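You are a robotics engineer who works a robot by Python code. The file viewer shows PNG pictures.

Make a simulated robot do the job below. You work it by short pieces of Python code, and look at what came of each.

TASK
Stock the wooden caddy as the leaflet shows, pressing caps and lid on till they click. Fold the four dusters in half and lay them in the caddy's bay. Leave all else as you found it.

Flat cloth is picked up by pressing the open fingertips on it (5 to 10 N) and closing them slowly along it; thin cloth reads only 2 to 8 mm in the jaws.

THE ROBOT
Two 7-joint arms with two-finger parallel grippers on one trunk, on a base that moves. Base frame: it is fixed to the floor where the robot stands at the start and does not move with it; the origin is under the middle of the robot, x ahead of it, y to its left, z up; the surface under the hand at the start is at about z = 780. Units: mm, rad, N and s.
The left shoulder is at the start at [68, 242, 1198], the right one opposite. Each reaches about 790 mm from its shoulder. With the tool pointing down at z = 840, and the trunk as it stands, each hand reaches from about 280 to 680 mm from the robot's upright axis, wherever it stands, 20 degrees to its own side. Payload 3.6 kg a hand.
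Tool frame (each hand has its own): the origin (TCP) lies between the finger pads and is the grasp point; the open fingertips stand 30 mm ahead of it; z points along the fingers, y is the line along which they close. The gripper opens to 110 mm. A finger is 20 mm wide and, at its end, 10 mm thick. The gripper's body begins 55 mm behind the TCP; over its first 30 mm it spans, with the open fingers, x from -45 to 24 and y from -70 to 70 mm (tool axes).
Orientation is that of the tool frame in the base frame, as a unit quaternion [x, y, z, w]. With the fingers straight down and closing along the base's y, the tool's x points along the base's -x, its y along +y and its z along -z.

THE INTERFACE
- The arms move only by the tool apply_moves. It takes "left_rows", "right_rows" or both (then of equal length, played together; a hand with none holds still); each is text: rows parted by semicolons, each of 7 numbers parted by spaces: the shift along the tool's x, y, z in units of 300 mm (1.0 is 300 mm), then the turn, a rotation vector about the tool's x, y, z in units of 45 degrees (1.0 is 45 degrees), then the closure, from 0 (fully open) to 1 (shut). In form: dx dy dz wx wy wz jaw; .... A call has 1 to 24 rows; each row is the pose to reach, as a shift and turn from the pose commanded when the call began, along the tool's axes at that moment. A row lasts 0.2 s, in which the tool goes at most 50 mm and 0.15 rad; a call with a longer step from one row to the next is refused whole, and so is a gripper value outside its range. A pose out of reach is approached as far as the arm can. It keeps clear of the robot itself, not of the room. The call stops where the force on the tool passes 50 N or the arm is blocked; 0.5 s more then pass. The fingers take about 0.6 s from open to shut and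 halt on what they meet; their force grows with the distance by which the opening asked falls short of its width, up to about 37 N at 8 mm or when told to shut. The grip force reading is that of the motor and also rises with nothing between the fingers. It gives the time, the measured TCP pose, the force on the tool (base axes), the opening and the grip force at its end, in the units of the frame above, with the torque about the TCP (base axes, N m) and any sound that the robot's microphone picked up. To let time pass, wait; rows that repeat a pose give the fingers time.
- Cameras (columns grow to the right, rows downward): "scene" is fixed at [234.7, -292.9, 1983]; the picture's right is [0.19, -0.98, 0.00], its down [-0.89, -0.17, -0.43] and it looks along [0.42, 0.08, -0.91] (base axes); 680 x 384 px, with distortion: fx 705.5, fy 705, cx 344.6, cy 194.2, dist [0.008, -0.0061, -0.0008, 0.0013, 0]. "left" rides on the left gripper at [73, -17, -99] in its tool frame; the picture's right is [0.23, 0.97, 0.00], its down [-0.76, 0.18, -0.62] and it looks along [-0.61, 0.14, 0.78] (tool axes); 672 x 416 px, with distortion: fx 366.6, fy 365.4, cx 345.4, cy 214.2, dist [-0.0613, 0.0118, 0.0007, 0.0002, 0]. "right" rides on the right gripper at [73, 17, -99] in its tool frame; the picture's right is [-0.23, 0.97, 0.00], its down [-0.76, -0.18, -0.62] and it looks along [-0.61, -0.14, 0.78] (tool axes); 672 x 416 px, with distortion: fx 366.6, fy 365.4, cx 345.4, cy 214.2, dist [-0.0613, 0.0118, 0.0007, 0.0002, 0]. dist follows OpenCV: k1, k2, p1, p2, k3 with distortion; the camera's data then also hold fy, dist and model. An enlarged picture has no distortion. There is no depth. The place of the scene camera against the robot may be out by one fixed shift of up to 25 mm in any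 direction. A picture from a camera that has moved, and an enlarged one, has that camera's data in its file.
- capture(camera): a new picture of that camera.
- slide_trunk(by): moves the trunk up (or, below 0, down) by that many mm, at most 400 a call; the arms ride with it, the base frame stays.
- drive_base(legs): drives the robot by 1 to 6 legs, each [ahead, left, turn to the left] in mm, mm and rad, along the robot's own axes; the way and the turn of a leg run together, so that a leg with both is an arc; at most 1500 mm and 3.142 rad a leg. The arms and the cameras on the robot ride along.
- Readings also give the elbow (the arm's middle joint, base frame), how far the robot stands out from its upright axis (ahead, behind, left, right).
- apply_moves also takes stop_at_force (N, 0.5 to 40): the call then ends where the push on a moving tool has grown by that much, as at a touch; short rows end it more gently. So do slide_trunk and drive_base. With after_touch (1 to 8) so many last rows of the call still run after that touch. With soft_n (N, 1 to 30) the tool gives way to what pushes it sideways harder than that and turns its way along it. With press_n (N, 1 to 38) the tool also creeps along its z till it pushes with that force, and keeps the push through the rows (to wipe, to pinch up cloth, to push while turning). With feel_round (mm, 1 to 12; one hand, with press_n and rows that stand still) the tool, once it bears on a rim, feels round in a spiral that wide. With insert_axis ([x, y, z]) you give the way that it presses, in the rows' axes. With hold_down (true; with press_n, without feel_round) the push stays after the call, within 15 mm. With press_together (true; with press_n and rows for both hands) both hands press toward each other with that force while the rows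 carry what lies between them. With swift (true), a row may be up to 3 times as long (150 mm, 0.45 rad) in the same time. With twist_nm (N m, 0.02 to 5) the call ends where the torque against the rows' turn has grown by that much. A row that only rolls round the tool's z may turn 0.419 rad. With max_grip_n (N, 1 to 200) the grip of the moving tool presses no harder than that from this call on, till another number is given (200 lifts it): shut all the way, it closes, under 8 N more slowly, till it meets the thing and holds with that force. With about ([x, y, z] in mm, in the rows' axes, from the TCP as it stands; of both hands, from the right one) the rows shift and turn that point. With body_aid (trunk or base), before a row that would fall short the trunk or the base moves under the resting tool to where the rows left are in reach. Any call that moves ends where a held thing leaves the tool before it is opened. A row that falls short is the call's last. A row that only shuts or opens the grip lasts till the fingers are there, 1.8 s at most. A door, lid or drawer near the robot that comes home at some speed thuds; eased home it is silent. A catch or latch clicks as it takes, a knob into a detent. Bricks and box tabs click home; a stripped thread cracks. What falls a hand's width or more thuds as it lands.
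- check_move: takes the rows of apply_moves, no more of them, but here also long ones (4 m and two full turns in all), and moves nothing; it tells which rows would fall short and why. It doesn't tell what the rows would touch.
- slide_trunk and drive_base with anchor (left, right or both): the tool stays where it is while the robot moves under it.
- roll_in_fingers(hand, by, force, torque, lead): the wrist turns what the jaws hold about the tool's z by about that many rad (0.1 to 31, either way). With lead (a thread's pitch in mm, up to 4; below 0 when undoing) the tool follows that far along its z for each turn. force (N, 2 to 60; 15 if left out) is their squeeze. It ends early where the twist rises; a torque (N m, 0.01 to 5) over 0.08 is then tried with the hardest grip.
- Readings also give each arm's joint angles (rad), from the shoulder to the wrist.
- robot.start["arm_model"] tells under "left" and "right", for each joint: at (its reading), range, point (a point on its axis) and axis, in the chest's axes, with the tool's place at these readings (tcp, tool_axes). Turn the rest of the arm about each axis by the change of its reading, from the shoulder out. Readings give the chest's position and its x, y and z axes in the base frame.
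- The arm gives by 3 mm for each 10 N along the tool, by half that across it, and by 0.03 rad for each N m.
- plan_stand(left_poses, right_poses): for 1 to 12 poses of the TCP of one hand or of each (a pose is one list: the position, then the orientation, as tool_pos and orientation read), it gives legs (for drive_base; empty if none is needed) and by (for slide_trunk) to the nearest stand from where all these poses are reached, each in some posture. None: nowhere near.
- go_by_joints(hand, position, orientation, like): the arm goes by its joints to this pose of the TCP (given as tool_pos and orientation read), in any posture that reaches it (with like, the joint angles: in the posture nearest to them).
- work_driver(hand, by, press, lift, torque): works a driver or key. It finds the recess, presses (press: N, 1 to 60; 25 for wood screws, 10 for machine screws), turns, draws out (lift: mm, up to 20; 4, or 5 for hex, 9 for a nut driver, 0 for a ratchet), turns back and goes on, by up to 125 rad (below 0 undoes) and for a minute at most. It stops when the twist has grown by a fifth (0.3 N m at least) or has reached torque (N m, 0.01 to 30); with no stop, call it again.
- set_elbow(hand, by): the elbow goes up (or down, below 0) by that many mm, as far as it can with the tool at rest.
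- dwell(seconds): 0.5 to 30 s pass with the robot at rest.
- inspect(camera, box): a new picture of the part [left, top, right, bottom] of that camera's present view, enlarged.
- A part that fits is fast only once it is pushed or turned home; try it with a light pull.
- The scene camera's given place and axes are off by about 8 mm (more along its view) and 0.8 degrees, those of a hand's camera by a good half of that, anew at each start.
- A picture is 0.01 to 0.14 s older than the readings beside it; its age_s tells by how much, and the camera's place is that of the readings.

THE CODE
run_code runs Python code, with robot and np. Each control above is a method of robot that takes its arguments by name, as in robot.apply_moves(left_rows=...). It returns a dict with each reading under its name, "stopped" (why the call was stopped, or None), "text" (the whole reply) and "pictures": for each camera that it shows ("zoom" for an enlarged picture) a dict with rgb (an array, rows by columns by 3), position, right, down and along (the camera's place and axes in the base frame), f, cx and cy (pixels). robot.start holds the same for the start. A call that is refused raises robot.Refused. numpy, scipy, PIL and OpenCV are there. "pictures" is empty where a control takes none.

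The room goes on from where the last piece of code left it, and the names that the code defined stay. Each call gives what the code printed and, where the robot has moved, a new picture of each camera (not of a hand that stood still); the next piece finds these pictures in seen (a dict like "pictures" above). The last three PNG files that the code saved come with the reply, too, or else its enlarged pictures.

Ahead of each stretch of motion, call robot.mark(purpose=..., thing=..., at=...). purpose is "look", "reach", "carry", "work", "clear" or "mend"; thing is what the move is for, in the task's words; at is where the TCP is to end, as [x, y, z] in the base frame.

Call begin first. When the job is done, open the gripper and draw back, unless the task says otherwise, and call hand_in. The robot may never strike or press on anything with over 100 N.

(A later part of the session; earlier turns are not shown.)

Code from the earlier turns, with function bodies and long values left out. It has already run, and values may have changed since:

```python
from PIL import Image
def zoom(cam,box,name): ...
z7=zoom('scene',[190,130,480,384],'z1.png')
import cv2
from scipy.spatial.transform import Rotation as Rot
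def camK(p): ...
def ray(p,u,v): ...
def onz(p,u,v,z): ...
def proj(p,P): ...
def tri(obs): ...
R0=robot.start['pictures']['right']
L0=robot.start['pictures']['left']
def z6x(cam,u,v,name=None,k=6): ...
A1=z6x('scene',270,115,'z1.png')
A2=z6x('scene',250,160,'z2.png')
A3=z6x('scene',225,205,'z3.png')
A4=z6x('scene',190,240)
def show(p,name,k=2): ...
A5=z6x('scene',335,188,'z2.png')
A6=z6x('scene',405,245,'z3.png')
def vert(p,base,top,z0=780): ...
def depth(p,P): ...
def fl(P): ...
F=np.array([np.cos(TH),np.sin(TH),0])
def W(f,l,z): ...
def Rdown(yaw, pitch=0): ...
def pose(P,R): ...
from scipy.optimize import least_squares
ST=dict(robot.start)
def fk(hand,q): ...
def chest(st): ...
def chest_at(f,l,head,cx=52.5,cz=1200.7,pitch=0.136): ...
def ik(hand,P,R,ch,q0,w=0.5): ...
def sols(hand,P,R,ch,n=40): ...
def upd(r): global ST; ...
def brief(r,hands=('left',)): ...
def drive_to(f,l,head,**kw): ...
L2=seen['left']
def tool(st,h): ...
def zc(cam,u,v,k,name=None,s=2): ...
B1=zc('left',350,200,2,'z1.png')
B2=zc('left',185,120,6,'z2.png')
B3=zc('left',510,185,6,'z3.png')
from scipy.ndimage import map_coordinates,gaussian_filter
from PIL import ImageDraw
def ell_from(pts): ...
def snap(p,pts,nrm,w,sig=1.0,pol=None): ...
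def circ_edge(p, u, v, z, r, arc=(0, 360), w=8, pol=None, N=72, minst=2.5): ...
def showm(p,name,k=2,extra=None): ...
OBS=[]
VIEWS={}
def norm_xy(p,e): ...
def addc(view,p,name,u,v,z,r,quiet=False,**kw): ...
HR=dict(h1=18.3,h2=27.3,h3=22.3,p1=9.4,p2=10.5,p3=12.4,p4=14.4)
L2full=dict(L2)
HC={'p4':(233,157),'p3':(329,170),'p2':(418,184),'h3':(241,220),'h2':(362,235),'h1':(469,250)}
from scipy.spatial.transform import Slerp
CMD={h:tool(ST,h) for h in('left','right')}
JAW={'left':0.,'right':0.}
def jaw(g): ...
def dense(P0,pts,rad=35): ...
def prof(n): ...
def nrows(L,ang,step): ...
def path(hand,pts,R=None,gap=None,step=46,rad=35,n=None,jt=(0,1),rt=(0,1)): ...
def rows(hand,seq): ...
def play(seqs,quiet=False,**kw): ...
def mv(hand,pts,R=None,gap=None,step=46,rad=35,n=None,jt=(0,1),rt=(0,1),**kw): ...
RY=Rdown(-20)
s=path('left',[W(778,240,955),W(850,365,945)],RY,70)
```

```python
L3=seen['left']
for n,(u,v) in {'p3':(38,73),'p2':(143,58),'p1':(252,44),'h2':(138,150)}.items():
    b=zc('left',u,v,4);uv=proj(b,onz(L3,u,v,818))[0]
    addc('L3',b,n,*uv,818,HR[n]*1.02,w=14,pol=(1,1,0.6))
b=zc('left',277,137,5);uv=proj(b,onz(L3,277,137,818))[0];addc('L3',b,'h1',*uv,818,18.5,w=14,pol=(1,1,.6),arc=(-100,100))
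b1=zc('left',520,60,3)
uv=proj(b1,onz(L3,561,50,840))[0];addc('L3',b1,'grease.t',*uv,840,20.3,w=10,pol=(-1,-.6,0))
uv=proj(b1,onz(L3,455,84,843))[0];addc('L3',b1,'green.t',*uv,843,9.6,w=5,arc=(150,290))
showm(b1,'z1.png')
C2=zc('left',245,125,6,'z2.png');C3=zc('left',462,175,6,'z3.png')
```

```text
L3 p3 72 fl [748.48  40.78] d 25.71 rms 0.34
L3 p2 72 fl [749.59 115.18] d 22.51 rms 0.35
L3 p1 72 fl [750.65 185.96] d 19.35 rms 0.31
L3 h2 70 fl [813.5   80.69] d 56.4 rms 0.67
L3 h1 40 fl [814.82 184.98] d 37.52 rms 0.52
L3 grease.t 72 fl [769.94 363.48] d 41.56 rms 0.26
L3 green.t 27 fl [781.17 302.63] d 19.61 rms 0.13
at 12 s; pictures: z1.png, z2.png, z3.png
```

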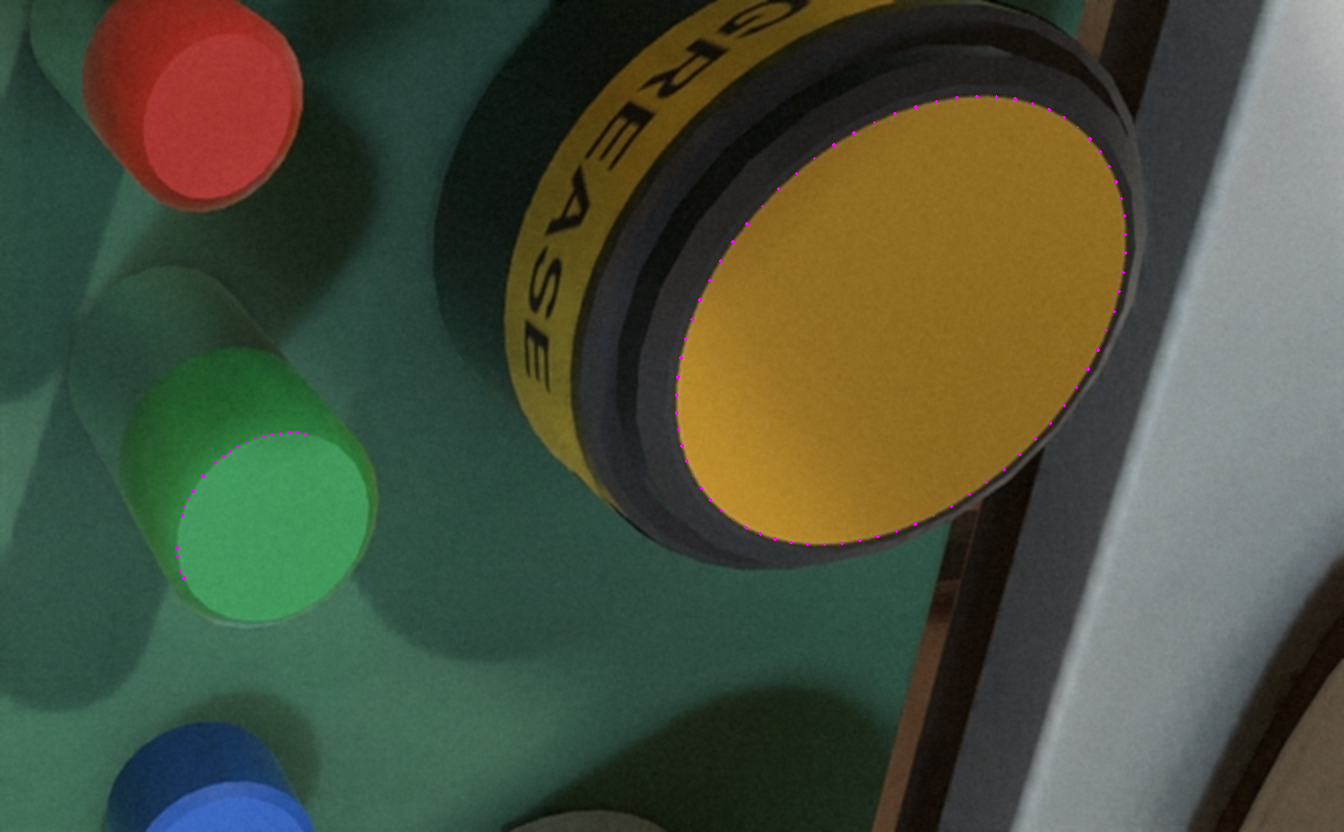

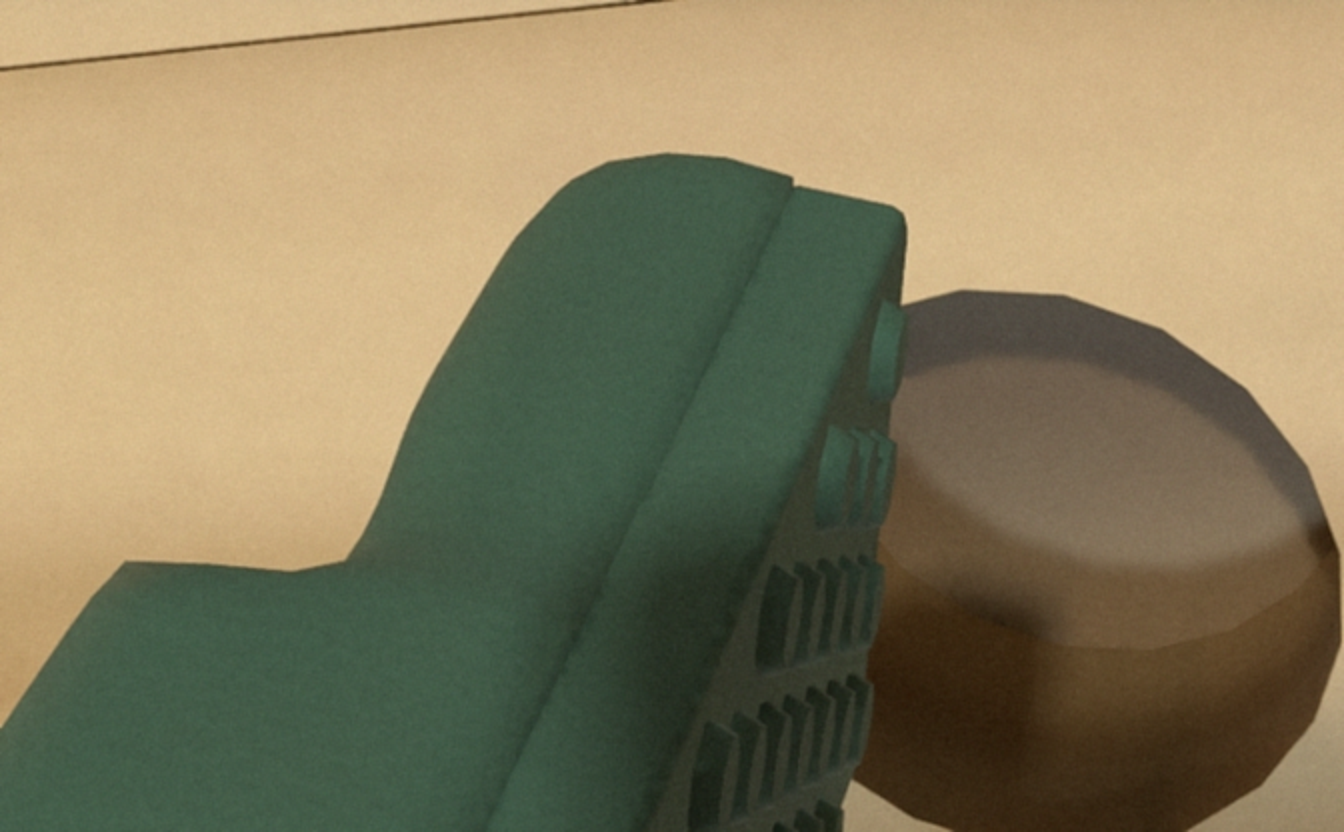

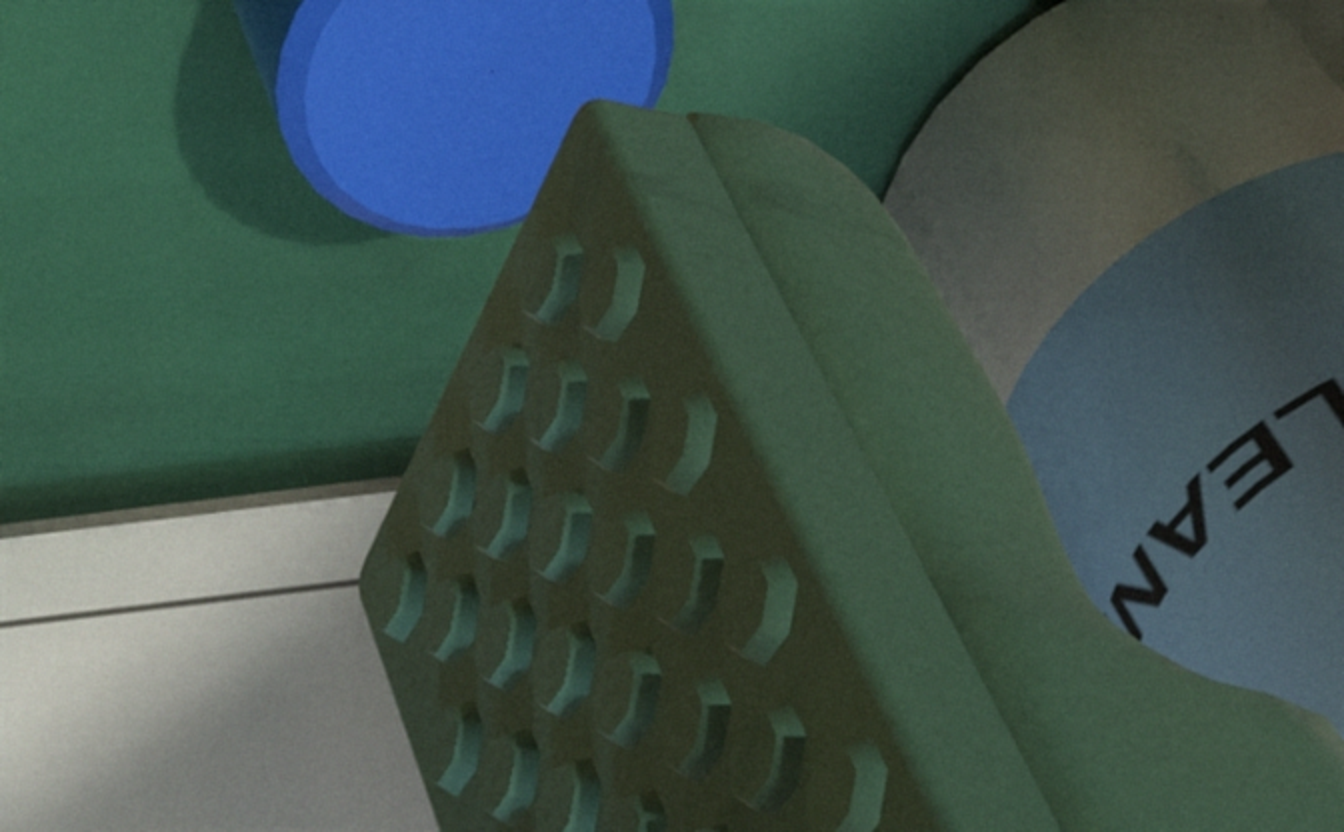

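```python
MOUNTS={'left':[],'right':[]}
def addmount(h,p,st):
    P,R=tool(st,h);K,d,Rc,c=camK(p)
    MOUNTS[h].append((R.inv().apply(c-P),R.inv()*Rot.from_matrix(Rc.T)))
addmount('left',L0,robot.start);addmount('left',L3,ST);addmount('right',R0,robot.start)
P_,R_=B1['tool'];MOUNTS['left'].append((R_.inv().apply(B1['position']-P_),R_.inv()*Rot.from_matrix(camK(B1)[2].T)))
def mount(h): return np.mean([m[0] for m in MOUNTS[h]],0),Rot.concatenate([m[1] for m in MOUNTS[h]]).mean()
print([m[0] for m in MOUNTS['left']],[np.degrees((m[1]*mount('left')[1].inv()).as_rotvec()) for m in MOUNTS['left']])
FING=[]
for p,g,sx,sy,u,v in ((B2,110.2,1,-1,936,135),(B2,110.2,-1,-1,942,710),(B3,110.2,1,1,585,106),(B3,110.2,-1,1,316,566),(C2,69.8,1,-1,907,208),(C3,69.8,1,1,590,96),(C3,69.8,-1,1,358,582)):
    FING.append((g,sx,sy,norm_xy(p,[[u/2-.25,v/2-.25]])[0],p['f']))
tm,Rm=mount('left')
def fres(x):
    Rc=(Rm*Rot.from_rotvec(x[3:6]));c=tm+Rm.apply(x[:3]);o=[]
    for g,sx,sy,xy,f in FING:
        q=Rc.inv().apply(np.array([sx*x[7],sy*(g/2+x[6]),30])-c);o+=list((q[:2]/q[2]-xy)*f/1.5)
    return np.r_[o,x[:3]/8,x[3:6]/0.01,(x[7]-10)/1]
s=least_squares(fres,np.r_[np.zeros(7),10]);print(s.x[:3],np.degrees(s.x[3:6]),s.x[6:],s.fun)
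print('cam in tool',tm+Rm.apply(s.x[:3]))
```

```text
[array([ 73.6 , -17.5 , -98.68]), array([ 73.01, -17.69, -98.82]), array([ 73.55, -17.66, -98.9 ])] [array([-0.03, -0.  ,  0.01]), array([0.01, 0.  , 0.01]), array([ 0.02, -0.  , -0.02])]
[-3.89  1.87  7.7 ] [-0.53 -0.08  0.18] [1.37 9.88] [-0.31  0.15  0.07 -0.45 -0.71 -0.07  0.15  0.64  0.25  0.27  0.04 -0.75
  0.55  0.27 -0.49  0.23  0.96 -0.93 -0.15  0.31 -0.12]
cam in tool [ 66.41 -19.99 -93.94]
at 12 s; pictures: none, as the robot has not moved
```

```python
CIRC={}  # name -> initial [x,y,z,r]
for n,(f,l) in dict(h1=(797,190),h2=(796,90),h3=(795,-16),p1=(734,190),p2=(734,123),p3=(733,51),p4=(733,-21)).items(): CIRC[n]=np.r_[W(f+12,l,815),HR[n]]
for n,(f,l,z,r) in {'cleaner.b':(854,367.6,780,21.2),'cleaner.s':(854,367.6,856,21.2),'bluecap.b':(826,312.5,780,12.5),'grease.t':(753,363.8,838,20.2),'green.t':(764,305,840,9.5),'red.t':(726,297,840,6.6),'oil.b':(671,307,780,17.1),'redcap.b':(627,359,780,9.5),'blue.t':(603,293,840,11.6),'yellow.t':(545,291,840,8.1),'lid.b':(529,354,780,26.6)}.items(): CIRC[n]=np.r_[W(f+12,l,z),r]
OBS[:]=[o for o in OBS if not(o[0]=='S' and o[1]=='grease.b')]
def zkey(n):
    if n[0] in 'hp' and n[1].isdigit(): return 'zblock'
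    if n.endswith('.b'): return 'ztable'
    if n in('green.t','red.t','blue.t','yellow.t'): return 'zpen'
    return 'z:'+n
PAR={'scene':np.zeros(6),'left':np.r_[s.x[:6]],'right':np.zeros(6),'fing':s.x[6:].copy()}
ZPRI={'ztable':(780,8)}
def campose(v,P=None):
    P=P or PAR;V=VIEWS[v];x=P[V['cam']];Rc=V['R'].T;c=V['c']+Rc@x[:3];Rc=Rc@cv2.Rodrigues(x[3:6])[0]
    if V['cam']!='scene':
        y=P.get('v:'+v,np.zeros(6));c=c+y[:3];Rc=cv2.Rodrigues(y[3:])[0]@Rc
    return c,Rc
def BA(verbose=True):
    names=sorted({o[1] for o in OBS});keys=['scene','left','fing']
    for n in names:
        for k,v in (('xy:'+n.split('.')[0],CIRC[n][:2]),(zkey(n),CIRC[n][2:3]),('r:'+n,CIRC[n][3:])):
            PAR.setdefault(k,np.array(v,float))
            if k not in keys: keys.append(k)
    vs=sorted({o[0] for o in OBS if VIEWS[o[0]]['cam']!='scene'})
    for v in vs: PAR.setdefault('v:'+v,np.zeros(6));keys.append('v:'+v)
    idx=np.cumsum([0]+[len(PAR[k]) for k in keys])
    def un(x):
        P=dict(PAR);P.update({k:x[idx[i]:idx[i+1]] for i,k in enumerate(keys)});return P
    def one(o,P,cp):
        v,n,xy,f=o;c,Rc=cp[v];d=np.c_[xy,np.ones(len(xy))]@Rc.T;t=(P[zkey(n)][0]-c[2])/d[:,2]
        return np.linalg.norm(c[:2]+d[:,:2]*t[:,None]-P['xy:'+n.split('.')[0]],axis=1)-P['r:'+n][0]
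    def res(x):
        P=un(x);cp={v:campose(v,P) for v in {o[0] for o in OBS}}
        o=[one(ob,P,cp)/0.08*np.sqrt(8/max(len(ob[2]),8)) for ob in OBS]
        o+=[P['scene'][:3]/20,P['scene'][3:]/0.015,fres(np.r_[P['left'],P['fing']])]
        for v in vs: o+=[P['v:'+v][:3]/1.0,P['v:'+v][3:]/0.003]
        for k,(m,sg) in ZPRI.items():
            if k in keys: o+=[(P[k]-m)/sg]
        return np.concatenate(o)
    s=least_squares(res,np.concatenate([PAR[k] for k in keys]),x_scale='jac');PAR.update(un(s.x))
    if verbose:
        cp={v:campose(v) for v in {o[0] for o in OBS}}
        bad=[(o[0],o[1],round(float(np.sqrt(np.mean(one(o,PAR,cp)**2))),2)) for o in OBS];print('worst',sorted(bad,key=lambda b:-b[2])[:5])
        for k in('scene','left'): print(k,PAR[k][:3],np.degrees(PAR[k][3:]))
        for v in vs[-6:]: print(' view',v,PAR['v:'+v][:3],np.degrees(PAR['v:'+v][3:]))
        print({k:round(float(PAR[k][0]),1) for k in keys if k[0]=='z'})
        print({k[3:]:tuple(fl(PAR[k]).round(1).tolist()) for k in keys if k[:3]=='xy:'})
        print({k[2:]:round(2*float(PAR[k][0]),1) for k in keys if k[:2]=='r:'})
BA()
```

```text
worst [('S', 'yellow.t', 1.51), ('S', 'red.t', 1.36), ('S', 'p2', 0.2), ('L2', 'p2', 0.13), ('S', 'h1', 0.09)]
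scene [ -3.37 -10.91 259.47] [ 0.04 -0.02  0.56]
left [-5.05  3.    8.6 ] [-0.01  0.33  0.33]
 view L2 [21.13 17.07 -0.46] [-0.03 -0.34  0.09]
 view L3 [-21.39 -17.16   1.04] [-0.15  0.08 -0.09]
{'zpen': 896.9, 'ztable': 780.4, 'z:cleaner.s': 841.5, 'z:grease.t': 894.5, 'zblock': 878.4}
{'blue': (633.7, 250.9), 'bluecap': (829.9, 292.6), 'cleaner': (853.2, 336.9), 'grease': (746.4, 302.9), 'green': (754.3, 258.3), 'h1': (778.6, 172.7), 'h2': (777.3, 97.2), 'h3': (775.9, 18.1), 'lid': (589.9, 328.8), 'oil': (704.5, 289.6), 'p1': (731.9, 173.5), 'p2': (731.0, 122.4), 'p3': (730.0, 68.6), 'p4': (729.0, 14.4), 'red': (-94060.2, -90027.7), 'redcap': (669.4, 331.6), 'yellow': (-100918.3, -114775.8)}
{'blue.t': 17.3, 'bluecap.b': 20.3, 'cleaner.b': 34.3, 'cleaner.s': 34.2, 'grease.t': 30.3, 'green.t': 14.3, 'h1': 27.4, 'h2': 40.8, 'h3': 33.3, 'lid.b': 43.1, 'oil.b': 27.7, 'p1': 14.1, 'p2': 16.2, 'p3': 18.6, 'p4': 21.6, 'red.t': 261794.3, 'redcap.b': 15.4, 'yellow.t': 306812.6}
at 12 s; pictures: none, as the robot has not moved
```

```python
import inspect as _i
PAR={'scene':np.r_[VIEWS['S']['R']@(F*12),0,0,0],'left':np.r_[s.x[:6]],'right':np.zeros(6),'fing':s.x[6:].copy()}
def BA(verbose=True,vs_t=1.0,vs_r=0.003):
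    names=sorted({o[1] for o in OBS});keys=['scene','left','fing']
    for n in names:
        for k,v in (('xy:'+n.split('.')[0],CIRC[n][:2]),(zkey(n),CIRC[n][2:3]),('r:'+n,CIRC[n][3:])):
            PAR.setdefault(k,np.array(v,float))
            if k not in keys: keys.append(k)
    vs=sorted({o[0] for o in OBS if VIEWS[o[0]]['cam']!='scene'})
    for v in vs: PAR.setdefault('v:'+v,np.zeros(6));keys.append('v:'+v)
    idx=np.cumsum([0]+[len(PAR[k]) for k in keys])
    def un(x):
        P=dict(PAR);P.update({k:x[idx[i]:idx[i+1]] for i,k in enumerate(keys)});return P
    def one(o,P,cp):
        v,n,xy,f=o;c,Rc=cp[v];d=np.c_[xy,np.ones(len(xy))]@Rc.T;t=(P[zkey(n)][0]-c[2])/d[:,2]
        return np.linalg.norm(c[:2]+d[:,:2]*t[:,None]-P['xy:'+n.split('.')[0]],axis=1)-P['r:'+n][0]
    def res(x):
        P=un(x);cp={v:campose(v,P) for v in {o[0] for o in OBS}}
        o=[one(ob,P,cp)/0.1*np.sqrt(8/max(len(ob[2]),8)) for ob in OBS]
        o+=[P['scene'][:3]/20,P['scene'][3:]/0.015,fres(np.r_[P['left'],P['fing']])]
        for v in vs: o+=[P['v:'+v][:3]/vs_t,P['v:'+v][3:]/vs_r]
        for n in names: o+=[(P['r:'+n]-CIRC[n][3])/1.5]
        for k,(m,sg) in ZPRI.items():
            if k in keys: o+=[(P[k]-m)/sg]
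        return np.concatenate(o)
    s=least_squares(res,np.concatenate([PAR[k] for k in keys]),x_scale='jac');PAR.update(un(s.x))
    if verbose:
        cp={v:campose(v) for v in {o[0] for o in OBS}}
        bad=[(o[0],o[1],round(float(np.sqrt(np.mean(one(o,PAR,cp)**2))),2)) for o in OBS];print('worst',sorted(bad,key=lambda b:-b[2])[:5])
        for k in('scene','left'): print(k,PAR[k][:3],np.degrees(PAR[k][3:]))
        for v in vs[-6:]: print(' view',v,PAR['v:'+v][:3],np.degrees(PAR['v:'+v][3:]))
        print({k:round(float(PAR[k][0]),1) for k in keys if k[0]=='z'})
        print({k[3:]:tuple(fl(PAR[k]).round(1).tolist()) for k in keys if k[:3]=='xy:'})
        print({k[2:]:round(2*float(PAR[k][0]),1) for k in keys if k[:2]=='r:'})
for n in CIRC:
    if zkey(n)=='zblock': CIRC[n][2]=818
BA()
```

```text
worst [('S', 'p2', 0.22), ('L3', 'p2', 0.13), ('L2', 'p2', 0.11), ('L2', 'h2', 0.11), ('S', 'h2', 0.11)]
scene [17.16 -7.38 16.39] [ 0.28 -0.04  0.53]
left [-4.8   2.47  7.84] [-0.28  0.24  0.29]
 view L2 [0.41 0.14 0.65] [ 0.   -0.06 -0.02]
 view L3 [-0.46 -0.11 -0.62] [ 0.18 -0.02  0.  ]
{'zpen': 846.2, 'ztable': 779.9, 'z:cleaner.s': 854.6, 'z:grease.t': 845.5, 'zblock': 822.5}
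{'blue': (626.1, 286.5), 'bluecap': (849.2, 306.9), 'cleaner': (877.8, 361.5), 'grease': (773.9, 354.3), 'green': (785.1, 296.5), 'h1': (817.0, 183.6), 'h2': (815.2, 84.2), 'h3': (813.3, -20.1), 'lid': (554.3, 350.9), 'oil': (695.0, 302.9), 'p1': (755.4, 184.6), 'p2': (754.2, 117.3), 'p3': (752.9, 46.6), 'p4': (751.6, -24.9), 'red': (747.5, 289.0), 'redcap': (652.0, 354.5), 'yellow': (568.9, 284.4)}
{'blue.t': 22.8, 'bluecap.b': 24.9, 'cleaner.b': 42.1, 'cleaner.s': 42.1, 'grease.t': 39.8, 'green.t': 18.9, 'h1': 36.0, 'h2': 53.8, 'h3': 43.9, 'lid.b': 52.8, 'oil.b': 34.0, 'p1': 18.5, 'p2': 21.3, 'p3': 24.5, 'p4': 28.5, 'red.t': 12.9, 'redcap.b': 18.9, 'yellow.t': 15.9}
at 12 s; pictures: none, as the robot has not moved
```

```python
ZPRI['ztable']=(786,3);BA(False)
def xy(n,z): return np.r_[PAR['xy:'+n],z]
print(fl(PAR['xy:cleaner']))
robot.mark(purpose='reach',thing='cleaner bottle',at=list(xy('cleaner',935)))
r=mv('left',[xy('cleaner',935)],RY,66)
```

```text
[875.21 358.83]
t 13.3 stopped: None
  left pos [944.6 -33.1 934.8] fl [874.53 358.55] F [0.1, 0.0, 0.0] T [0.01, 0.02, 0.0] gap 67.0 grip 0.1 q [1.587, 0.752, -1.609, 1.127, 2.066, -1.712, 0.63]
   off target [-0.74  0.03 -0.2 ] rot [0.04 0.11 0.14]
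at 13 s; pictures: scene, left
```

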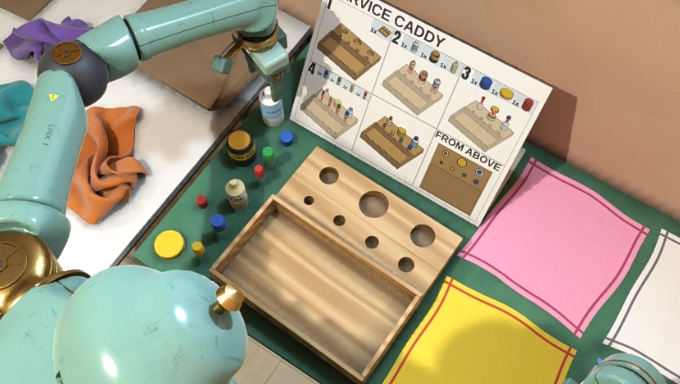

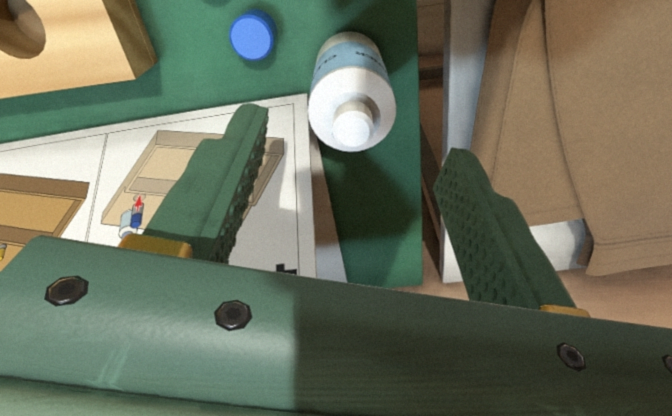

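```python
def cor(p,cam=None):
    cam=cam or p.get('cam','scene');K,d,R,c=camK(p);x=PAR[cam];Rc=Rot.from_matrix(R.T).as_matrix()
    q=dict(p);q['position']=c+Rc@x[:3];Rc=Rc@cv2.Rodrigues(x[3:6])[0];q['right'],q['down'],q['along']=Rc.T
    q['marks']=p.setdefault('marks',[]);return q
def circ(n):
    if 'r:'+n in PAR: return np.r_[PAR['xy:'+n.split('.')[0]],PAR[zkey(n)]],float(PAR['r:'+n][0])
    return CIRC[n][:3],CIRC[n][3]
def ring(p,C,r,N=60):
    a=np.linspace(0,2*np.pi,N,endpoint=False);return proj(p,np.array(C)+r*np.c_[np.cos(a),np.sin(a),0*a])
def zat(cam,P,k,name=None):
    uv=proj(cor(seen[cam],cam),P)[0];return zc(cam,uv[0],uv[1],k,name)
def meas(view,p,n,C=None,r=None,store=True,**kw):
    if C is None: C,r0=circ(n);r=r or r0
    q=cor(p);uv=proj(q,C)[0];e,C2,r2,rms=circ_edge(q,uv[0],uv[1],C[2],r,**kw)
    if store:
        VIEWS.setdefault(view,dict(cam=p['cam'],c=camK(p)[3],R=Rot.from_matrix(camK(p)[2]).as_matrix()))
        OBS[:]=[o for o in OBS if not(o[0]==view and o[1]==n)];OBS.append((view,n,norm_xy(p,e),p['f']));CIRC.setdefault(n,np.r_[C2,r2])
    print(view,n,len(e),'fl',fl(C2),'z',round(C[2],1),'d',round(2*r2,2),'rms',round(rms,2));return C2,r2
addmount('left',seen['left'],ST)
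D1=zc('left',320,80,2.8)
meas('L4',D1,'cleaner.s',w=10,arc=[(-20,50),(130,200)],pol=(-1,-1,-1))
meas('L4',D1,'cleaner.b',w=8,arc=(215,340),pol=(-1,-1,-1))
meas('L4',D1,'bluecap.b',w=6,arc=(230,360),pol=(0,0,-1))
showm(D1,'z1.png')
```

```text
L4 cleaner.s 29 fl [877.85 357.14] z 860.3 d 42.61 rms 0.25
L4 cleaner.b 25 fl [877.87 356.82] z 786.0 d 42.94 rms 0.18
L4 bluecap.b 20 fl [847.98 304.74] z 786.0 d 21.06 rms 0.48
at 13 s; pictures: z1.png
```

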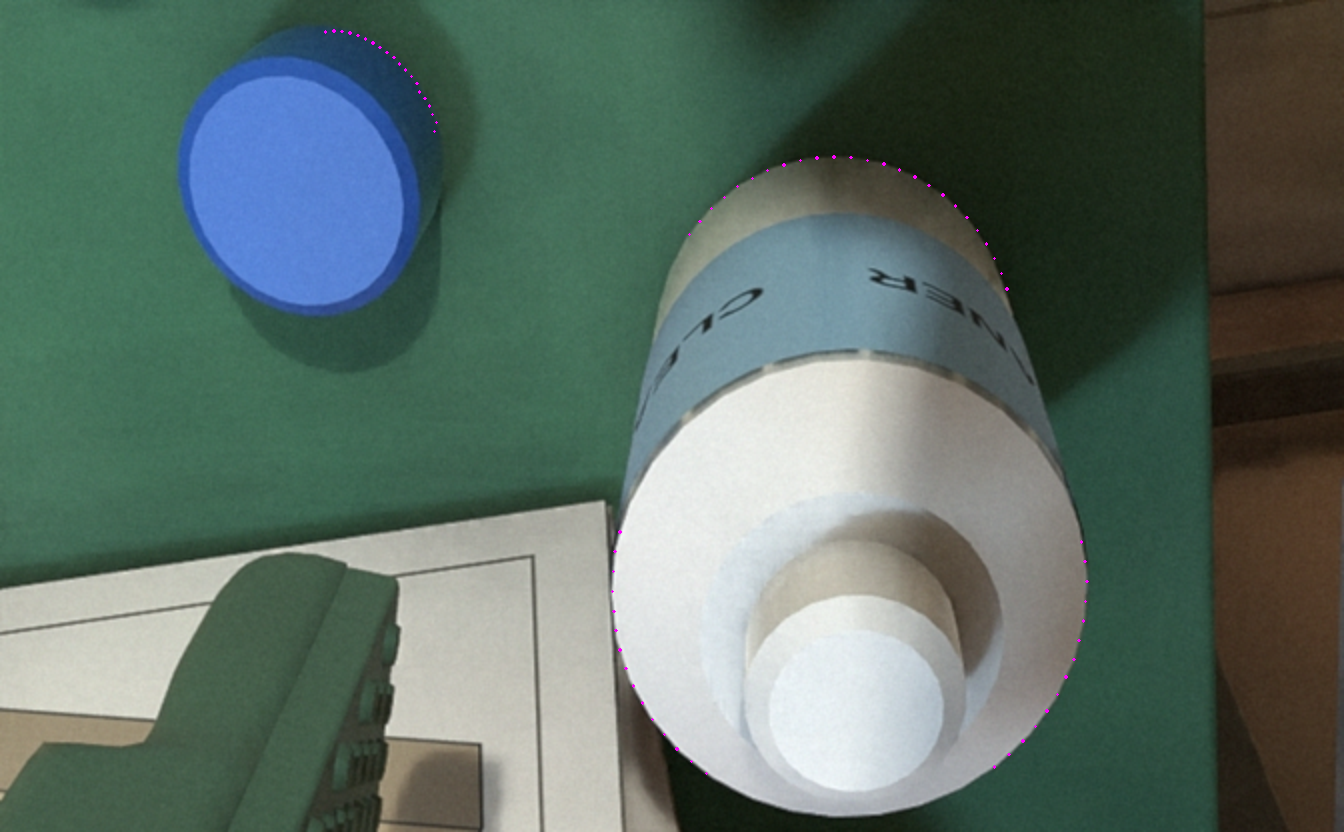

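```python
OBS[:]=[o for o in OBS if not(o[0]=='L4' and o[1]=='bluecap.b')]
def measpx(view,p,n,u,v,z,r,**kw):
    return meas(view,p,n,onz(cor(p),u,v,z),r,**kw)
for a in (A1,A2,A3,A4,A5,A6): a['cam']='scene'
D1['marks']=[]
measpx('L4',D1,'bluecap.t',297/2,189/2,804.5,10.9,w=4,pol=(-1,-1,-1))
measpx('L4',D1,'cleaner.t',856/2,711/2,881,7.0,w=3)
measpx('S',A2,'bluecap.t',1117/2,96/2,804.5,10.9,w=2.5,pol=(-1,-1,-1),arc=(0,180))
measpx('S',A1,'cleaner.t',663/2,89/2,881,7.2,w=2.5,pol=(-1,-1,-1),arc=(0,180))
BA()
showm(D1,'z1.png',1.5)
```

```text
L4 bluecap.t 72 fl [849.46 302.87] z 804.5 d 22.16 rms 0.11
L4 cleaner.t 69 fl [878.22 357.27] z 881.0 d 14.32 rms 0.25
S bluecap.t 36 fl [847.23 305.02] z 804.5 d 21.78 rms 0.1
S cleaner.t 36 fl [874.69 358.19] z 881.0 d 18.08 rms 0.31
worst [('S', 'cleaner.t', 0.64), ('L4', 'cleaner.t', 0.47), ('L4', 'cleaner.s', 0.37), ('S', 'p2', 0.24), ('L2', 'p2', 0.13)]
scene [ 16.14 -12.14  16.99] [0.1  0.08 0.8 ]
left [-4.81  1.31  7.69] [-0.74  0.24  0.27]
 view L2 [ 2.34 -0.21  1.29] [ 0.09  0.34 -0.3 ]
 view L3 [ 1.73 -1.74  0.11] [ 0.39  0.29 -0.28]
 view L4 [-4.12  1.98 -1.33] [-0.3  -0.92  0.12]
{'zpen': 846.9, 'ztable': 785.6, 'z:bluecap.t': 805.1, 'z:cleaner.s': 860.1, 'z:cleaner.t': 877.7, 'z:grease.t': 846.1, 'zblock': 822.9}
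{'blue': (628.5, 286.5), 'bluecap': (849.3, 303.7), 'cleaner': (877.7, 357.6), 'grease': (776.3, 353.3), 'green': (787.2, 295.5), 'h1': (818.7, 182.6), 'h2': (816.4, 83.3), 'h3': (814.1, -20.8), 'lid': (556.0, 349.0), 'oil': (695.8, 300.4), 'p1': (757.1, 183.9), 'p2': (755.6, 116.7), 'p3': (754.0, 46.1), 'p4': (752.4, -25.3), 'red': (749.6, 288.3), 'redcap': (653.2, 351.9), 'yellow': (571.4, 284.8)}
{'blue.t': 22.8, 'bluecap.b': 25.2, 'bluecap.t': 22.0, 'cleaner.b': 41.9, 'cleaner.s': 42.0, 'cleaner.t': 15.6, 'grease.t': 39.8, 'green.t': 18.8, 'h1': 36.0, 'h2': 53.7, 'h3': 43.9, 'lid.b': 52.6, 'oil.b': 33.9, 'p1': 18.5, 'p2': 21.3, 'p3': 24.4, 'p4': 28.4, 'red.t': 12.9, 'redcap.b': 18.8, 'yellow.t': 15.9}
at 13 s; pictures: z1.png
```

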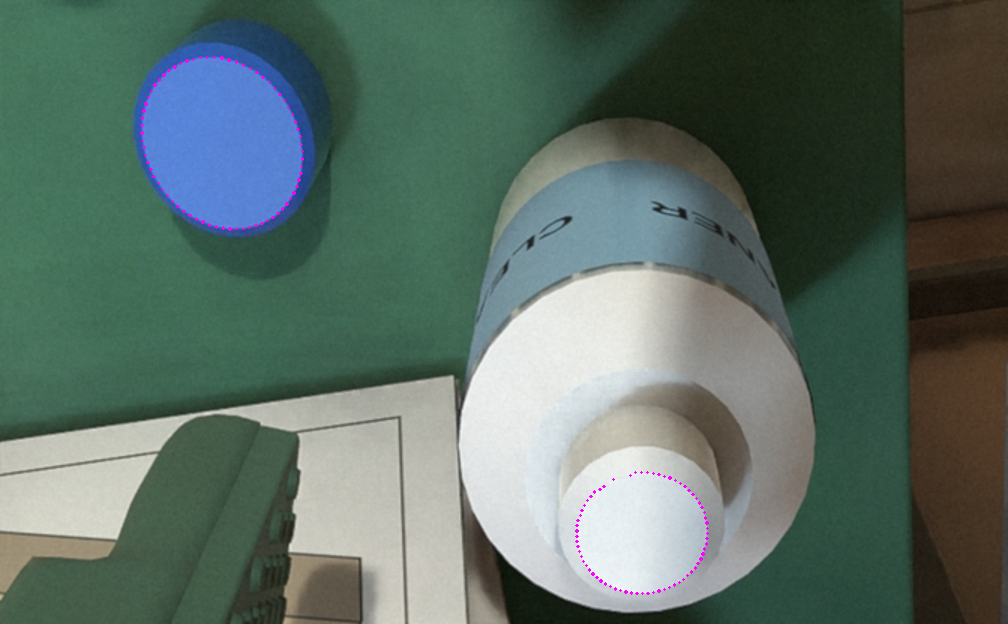

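```python
def drop(view,n): OBS[:]=[o for o in OBS if not(o[0]==view and o[1]==n)]
drop('S','cleaner.t');BA()
```

```text
worst [('S', 'p2', 0.23), ('S', 'bluecap.b', 0.15), ('L3', 'p2', 0.13), ('L2', 'p2', 0.12), ('L4', 'cleaner.b', 0.12)]
scene [ 16.34 -12.23  12.26] [0.08 0.05 0.58]
left [-4.81  2.48  7.85] [-0.27  0.24  0.3 ]
 view L2 [ 0.63 -0.33  0.96] [-0.05 -0.04 -0.08]
 view L3 [ 0.29 -0.4  -0.57] [ 0.14 -0.04 -0.04]
 view L4 [-0.97  0.77 -0.46] [ 0.13 -0.05 -0.05]
{'zpen': 845.9, 'ztable': 786.8, 'z:bluecap.t': 805.8, 'z:cleaner.s': 861.9, 'z:cleaner.t': 883.1, 'z:grease.t': 845.0, 'zblock': 821.9}
{'blue': (626.8, 286.8), 'bluecap': (847.8, 304.1), 'cleaner': (875.8, 357.9), 'grease': (775.1, 354.5), 'green': (786.2, 296.5), 'h1': (818.2, 183.2), 'h2': (816.4, 83.6), 'h3': (814.5, -21.1), 'lid': (553.4, 348.2), 'oil': (693.7, 300.1), 'p1': (756.4, 184.3), 'p2': (755.2, 116.9), 'p3': (753.8, 46.0), 'p4': (752.5, -25.9), 'red': (748.5, 289.1), 'redcap': (650.8, 351.5), 'yellow': (569.5, 285.0)}
{'blue.t': 22.9, 'bluecap.b': 25.5, 'bluecap.t': 21.9, 'cleaner.b': 41.8, 'cleaner.s': 42.0, 'cleaner.t': 14.1, 'grease.t': 40.0, 'green.t': 18.9, 'h1': 36.1, 'h2': 54.0, 'h3': 44.1, 'lid.b': 52.7, 'oil.b': 33.9, 'p1': 18.6, 'p2': 21.4, 'p3': 24.5, 'p4': 28.6, 'red.t': 13.0, 'redcap.b': 18.9, 'yellow.t': 16.0}
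at 13 s; pictures: none, as the robot has not moved
```

```python
Cc,_=meas('L4',D1,'cleaner.s',store=False,w=5,arc=[(-20,50),(130,200)],pol=(-1,-1,-1))
bias=np.array(ST['left_tool_pos'])-CMD['left'][0];print(bias)
G=np.r_[Cc[:2]-bias[:2],855]
robot.mark(purpose='reach',thing='cleaner bottle',at=list(G))
sq=path('left',[np.r_[G[:2],915],G],step=35)
sq+=[(G,RY,jaw(48)),(G,RY,jaw(32))]
r=play({'left':sq})
```

```text
L4 cleaner.s 29 fl [877.16 357.18] z 861.9 d 42.2 rms 0.25
[-0.74  0.03 -0.2 ]
t 16.1 stopped: None
  left pos [947.  -34.7 855.9] fl [877.38 358.08] F [0.3, -0.2, 0.1] T [0.02, 0.04, 0.0] gap 41.0 grip 33.9 q [1.431, 0.672, -1.588, 0.976, 1.948, -1.543, 0.499]
   off target [-0.17  0.75  0.9 ] rot [0.04 0.11 0.25]
at 16 s; pictures: scene, left
```

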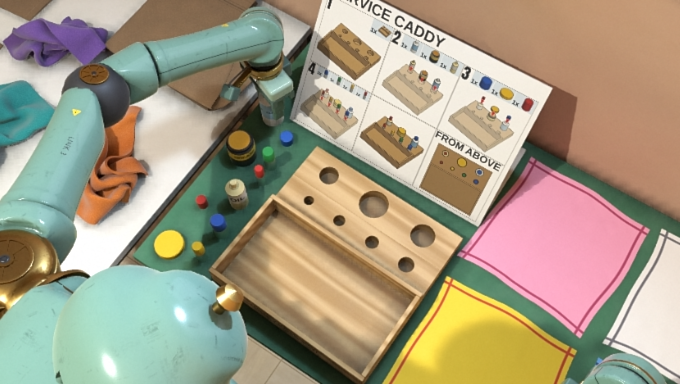

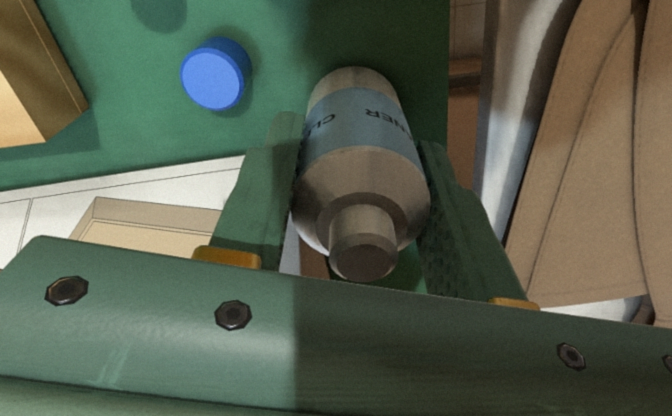

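```python
addmount('left',seen['left'],ST)
E1=zc('left',300,110,2.6)
meas('L5',E1,'bluecap.t',w=5,pol=(-1,-1,-1))
Cb,rb=meas('L5',E1,'cleaner.b',store=False,w=8,arc=(215,345),pol=(-1,-.5,-1))
showm(E1,'z1.png',1.5)
BA()
def toolc(p):
    # precise tool pose from the told camera pose
    tm_,Rm_=mount(p['cam']);K,d,Rc,c=camK(p);R=Rot.from_matrix(Rc.T)*Rm_.inv();return c-R.apply(tm_),R
def intool(p,X):
    P,R=toolc(p);return R.inv().apply(np.array(X)-P)
Cb,rb=meas('L5',E1,'cleaner.b',store=False,w=4,arc=(215,345),pol=(-1,-.5,-1))
print('foot in tool',intool(E1,Cb),toolc(E1)[0])
h3=xy('h3',822)
s_=path('left',[np.r_[G[:2],965],np.r_[h3[:2],965],np.r_[h3[:2],905]],rad=45)
print(len(s_),robot.check_move(left_rows=rows('left',s_))['text'])
```

```text
L5 bluecap.t 52 fl [849.37 303.85] z 805.8 d 23.82 rms 0.73
L5 cleaner.b 26 fl [878.36 357.32] z 786.8 d 42.62 rms 0.25
worst [('S', 'p2', 0.23), ('S', 'bluecap.b', 0.16), ('L5', 'bluecap.t', 0.14), ('L3', 'p2', 0.13), ('L2', 'p2', 0.12)]
scene [ 16.76 -12.7    7.62] [0.11 0.   0.52]
left [-4.92  2.52  7.99] [-0.25  0.28  0.3 ]
 view L2 [0.96 0.22 1.49] [-0.08 -0.07 -0.02]
 view L3 [ 1.31  1.06 -0.01] [ 0.11 -0.06  0.01]
 view L4 [-1.57  1.69  3.35] [ 0.07 -0.05  0.02]
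 view L5 [-0.74 -2.94 -5.3 ] [ 0.1   0.07 -0.04]
{'zpen': 845.4, 'ztable': 790.3, 'z:bluecap.t': 809.4, 'z:cleaner.s': 865.5, 'z:cleaner.t': 886.7, 'z:grease.t': 844.6, 'zblock': 821.2}
{'blue': (626.8, 288.6), 'bluecap': (847.1, 304.6), 'cleaner': (875.0, 358.4), 'grease': (775.7, 356.8), 'green': (787.0, 298.6), 'h1': (819.3, 184.8), 'h2': (817.5, 84.7), 'h3': (815.7, -20.5), 'lid': (552.3, 348.3), 'oil': (692.8, 300.3), 'p1': (757.1, 185.8), 'p2': (756.0, 118.0), 'p3': (754.7, 46.8), 'p4': (753.5, -25.3), 'red': (749.1, 291.1), 'redcap': (649.8, 351.8), 'yellow': (569.2, 286.6)}
{'blue.t': 23.0, 'bluecap.b': 25.6, 'bluecap.t': 22.1, 'cleaner.b': 41.8, 'cleaner.s': 42.1, 'cleaner.t': 14.1, 'grease.t': 40.1, 'green.t': 19.0, 'h1': 36.3, 'h2': 54.2, 'h3': 44.3, 'lid.b': 52.8, 'oil.b': 34.0, 'p1': 18.7, 'p2': 21.5, 'p3': 24.7, 'p4': 28.7, 'red.t': 13.1, 'redcap.b': 18.9, 'yellow.t': 16.0}
L5 cleaner.b 6 fl [879.03 358.83] z 790.3 d 46.83 rms 0.15
foot in tool [-1.34  1.36 65.57] [947.01 -34.86 855.86]
14 every row is in reach
at 16 s; pictures: scene, z1.png
```

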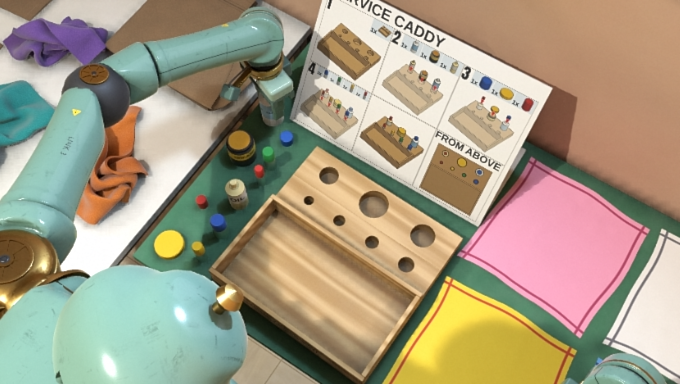

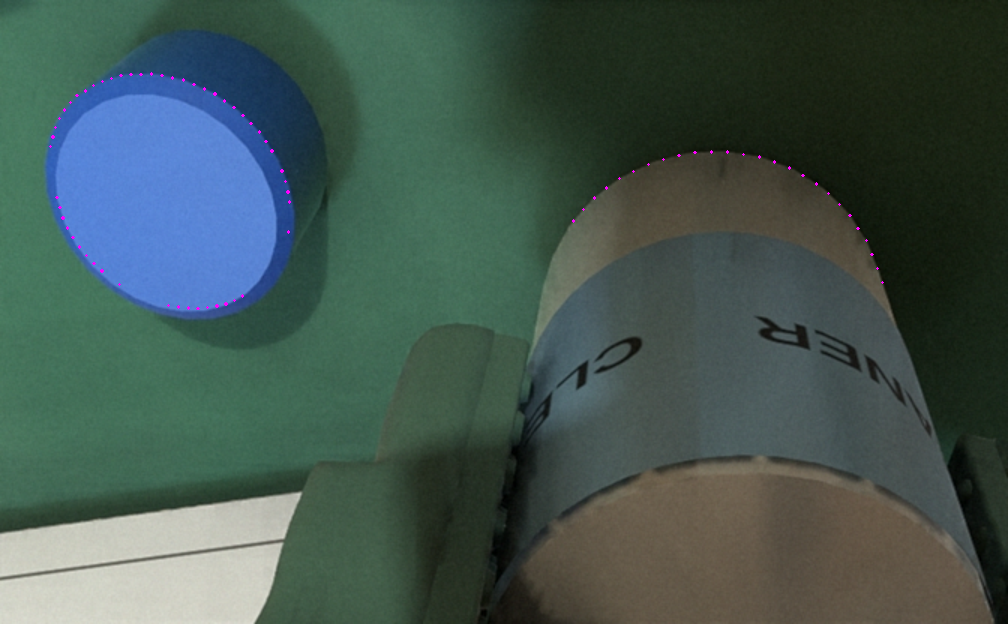

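```python
E1['marks']=[]
measpx('L5',E1,'bluecap.t',166/1.5,202/1.5,805.8,11.0,w=3,pol=(-1,-1,-1))
BA()
Cb,rb=meas('L5',E1,'cleaner.b',store=False,w=8,arc=(215,345),pol=(-1,-.5,-1))
print('foot in tool',intool(E1,Cb))
h3=xy('h3',822)
robot.mark(purpose='carry',thing='cleaner bottle',at=list(np.r_[h3[:2],866]))
r=mv('left',[np.r_[G[:2],955],np.r_[h3[:2],945],np.r_[h3[:2],908]],rad=40)
```

```text
L5 bluecap.t 72 fl [850.47 303.15] z 805.8 d 22.14 rms 0.17
worst [('S', 'p2', 0.23), ('S', 'bluecap.b', 0.15), ('L3', 'p2', 0.13), ('L2', 'p2', 0.12), ('L4', 'cleaner.b', 0.12)]
scene [ 16.49 -12.41  11.1 ] [0.08 0.06 0.61]
left [-4.8   2.55  7.87] [-0.24  0.24  0.31]
 view L2 [ 0.84 -0.6   1.09] [-0.06 -0.07 -0.1 ]
 view L3 [ 0.78 -0.61 -0.44] [ 0.12 -0.07 -0.06]
 view L4 [-0.56  0.48  0.  ] [ 0.1  -0.09 -0.06]
 view L5 [-1.11  0.76 -0.76] [ 0.1   0.08 -0.03]
{'zpen': 845.8, 'ztable': 787.1, 'z:bluecap.t': 806.1, 'z:cleaner.s': 862.3, 'z:cleaner.t': 883.4, 'z:grease.t': 845.0, 'zblock': 821.8}
{'blue': (627.4, 287.0), 'bluecap': (848.4, 303.9), 'cleaner': (876.5, 357.8), 'grease': (775.8, 354.6), 'green': (787.0, 296.5), 'h1': (819.0, 183.1), 'h2': (817.0, 83.3), 'h3': (815.1, -21.4), 'lid': (553.9, 348.2), 'oil': (694.3, 300.0), 'p1': (757.0, 184.3), 'p2': (755.8, 116.7), 'p3': (754.4, 45.7), 'p4': (753.0, -26.2), 'red': (749.2, 289.1), 'redcap': (651.4, 351.5), 'yellow': (569.9, 285.1)}
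{'blue.t': 22.9, 'bluecap.b': 25.6, 'bluecap.t': 22.0, 'cleaner.b': 41.8, 'cleaner.s': 42.0, 'cleaner.t': 14.1, 'grease.t': 40.0, 'green.t': 18.9, 'h1': 36.2, 'h2': 54.0, 'h3': 44.1, 'lid.b': 52.7, 'oil.b': 34.0, 'p1': 18.6, 'p2': 21.4, 'p3': 24.6, 'p4': 28.6, 'red.t': 13.0, 'redcap.b': 18.9, 'yellow.t': 16.0}
L5 cleaner.b 26 fl [878.21 357.33] z 787.1 d 42.55 rms 0.25
foot in tool [-1.09 -0.32 68.79]
t 19.1 stopped: None
  left pos [ 732.6 -355.3  909.6] fl [813.91 -22.35] F [0.2, 0.2, -1.0] T [-0.03, 0.05, 0.01] gap 41.0 grip 33.5 q [1.564, -0.079, -1.686, 0.881, 2.035, -1.679, 1.21]
   off target [-1.44 -0.37  1.6 ] rot [0.04 0.11 0.25]
at 19 s; pictures: scene, left
```

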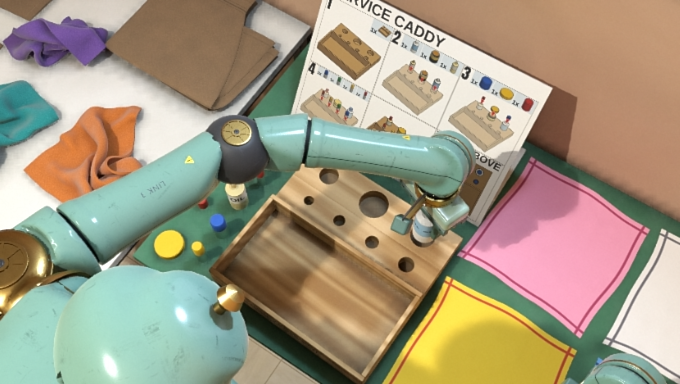

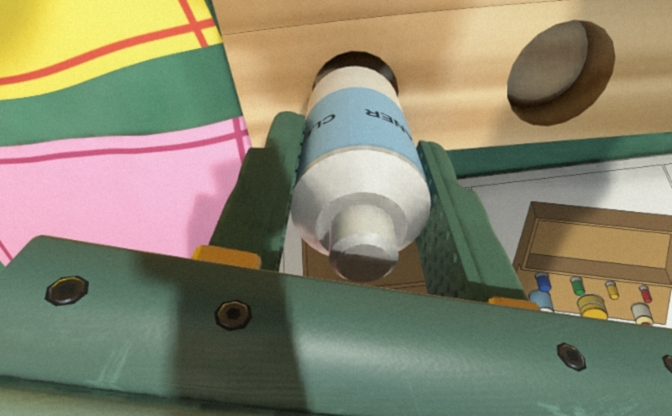

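```python
addmount('left',seen['left'],ST)
F1=zc('left',356,85,5);F2=zc('left',560,75,3.2)
meas('L6',F2,'h2',w=14,pol=(1,1,.6))
Ch,rh=meas('L6',F1,'h3',w=16,pol=(1,1,.6),arc=(195,370))
P_,R_=toolc(F1);foot=P_+R_.apply([-1,-.3,68.8])
Cf,rf=meas('L6',F1,'foot',foot,21,store=False,w=8,arc=(220,345),pol=(-1,-1,-1))
showm(F1,'z1.png',1.5)
BA()
```

```text
L6 h2 71 fl [815.65  81.72] z 821.8 d 53.23 rms 0.65
L6 h3 30 fl [814.06 -21.74] z 821.8 d 43.76 rms 0.67
L6 foot 25 fl [814.82 -23.14] z 841.0 d 42.42 rms 0.46
worst [('S', 'p2', 0.23), ('S', 'bluecap.b', 0.16), ('L3', 'p2', 0.13), ('L4', 'cleaner.b', 0.12), ('L2', 'p2', 0.11)]
scene [ 16.83 -12.12  10.83] [0.09 0.05 0.59]
left [-4.93  2.51  7.87] [-0.26  0.28  0.32]
 view L2 [ 0.89 -0.63  0.57] [-0.1  -0.04 -0.09]
 view L3 [ 0.91 -0.47 -0.97] [ 0.1  -0.04 -0.05]
 view L4 [-0.67  0.59 -0.06] [ 0.07 -0.06 -0.06]
 view L5 [-1.26  0.81 -0.79] [ 0.1   0.09 -0.04]
 view L6 [ 0.08 -0.27  1.17] [ 0.11 -0.16 -0.06]
{'zpen': 845.1, 'ztable': 786.9, 'z:bluecap.t': 805.9, 'z:cleaner.s': 862.1, 'z:cleaner.t': 883.3, 'z:grease.t': 844.3, 'zblock': 821.0}
{'blue': (627.3, 287.0), 'bluecap': (848.3, 303.9), 'cleaner': (876.3, 357.7), 'grease': (775.8, 354.8), 'green': (787.0, 296.7), 'h1': (819.1, 183.2), 'h2': (817.2, 83.3), 'h3': (815.3, -21.5), 'lid': (553.6, 348.0), 'oil': (694.1, 299.9), 'p1': (757.1, 184.3), 'p2': (755.9, 116.7), 'p3': (754.5, 45.7), 'p4': (753.2, -26.3), 'red': (749.2, 289.3), 'redcap': (651.1, 351.4), 'yellow': (569.8, 285.1)}
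{'blue.t': 23.0, 'bluecap.b': 25.6, 'bluecap.t': 22.0, 'cleaner.b': 41.8, 'cleaner.s': 42.1, 'cleaner.t': 14.1, 'grease.t': 40.0, 'green.t': 19.0, 'h1': 36.2, 'h2': 54.1, 'h3': 44.2, 'lid.b': 52.8, 'oil.b': 34.0, 'p1': 18.6, 'p2': 21.4, 'p3': 24.6, 'p4': 28.6, 'red.t': 13.0, 'redcap.b': 18.9, 'yellow.t': 16.0}
at 19 s; pictures: z1.png
```

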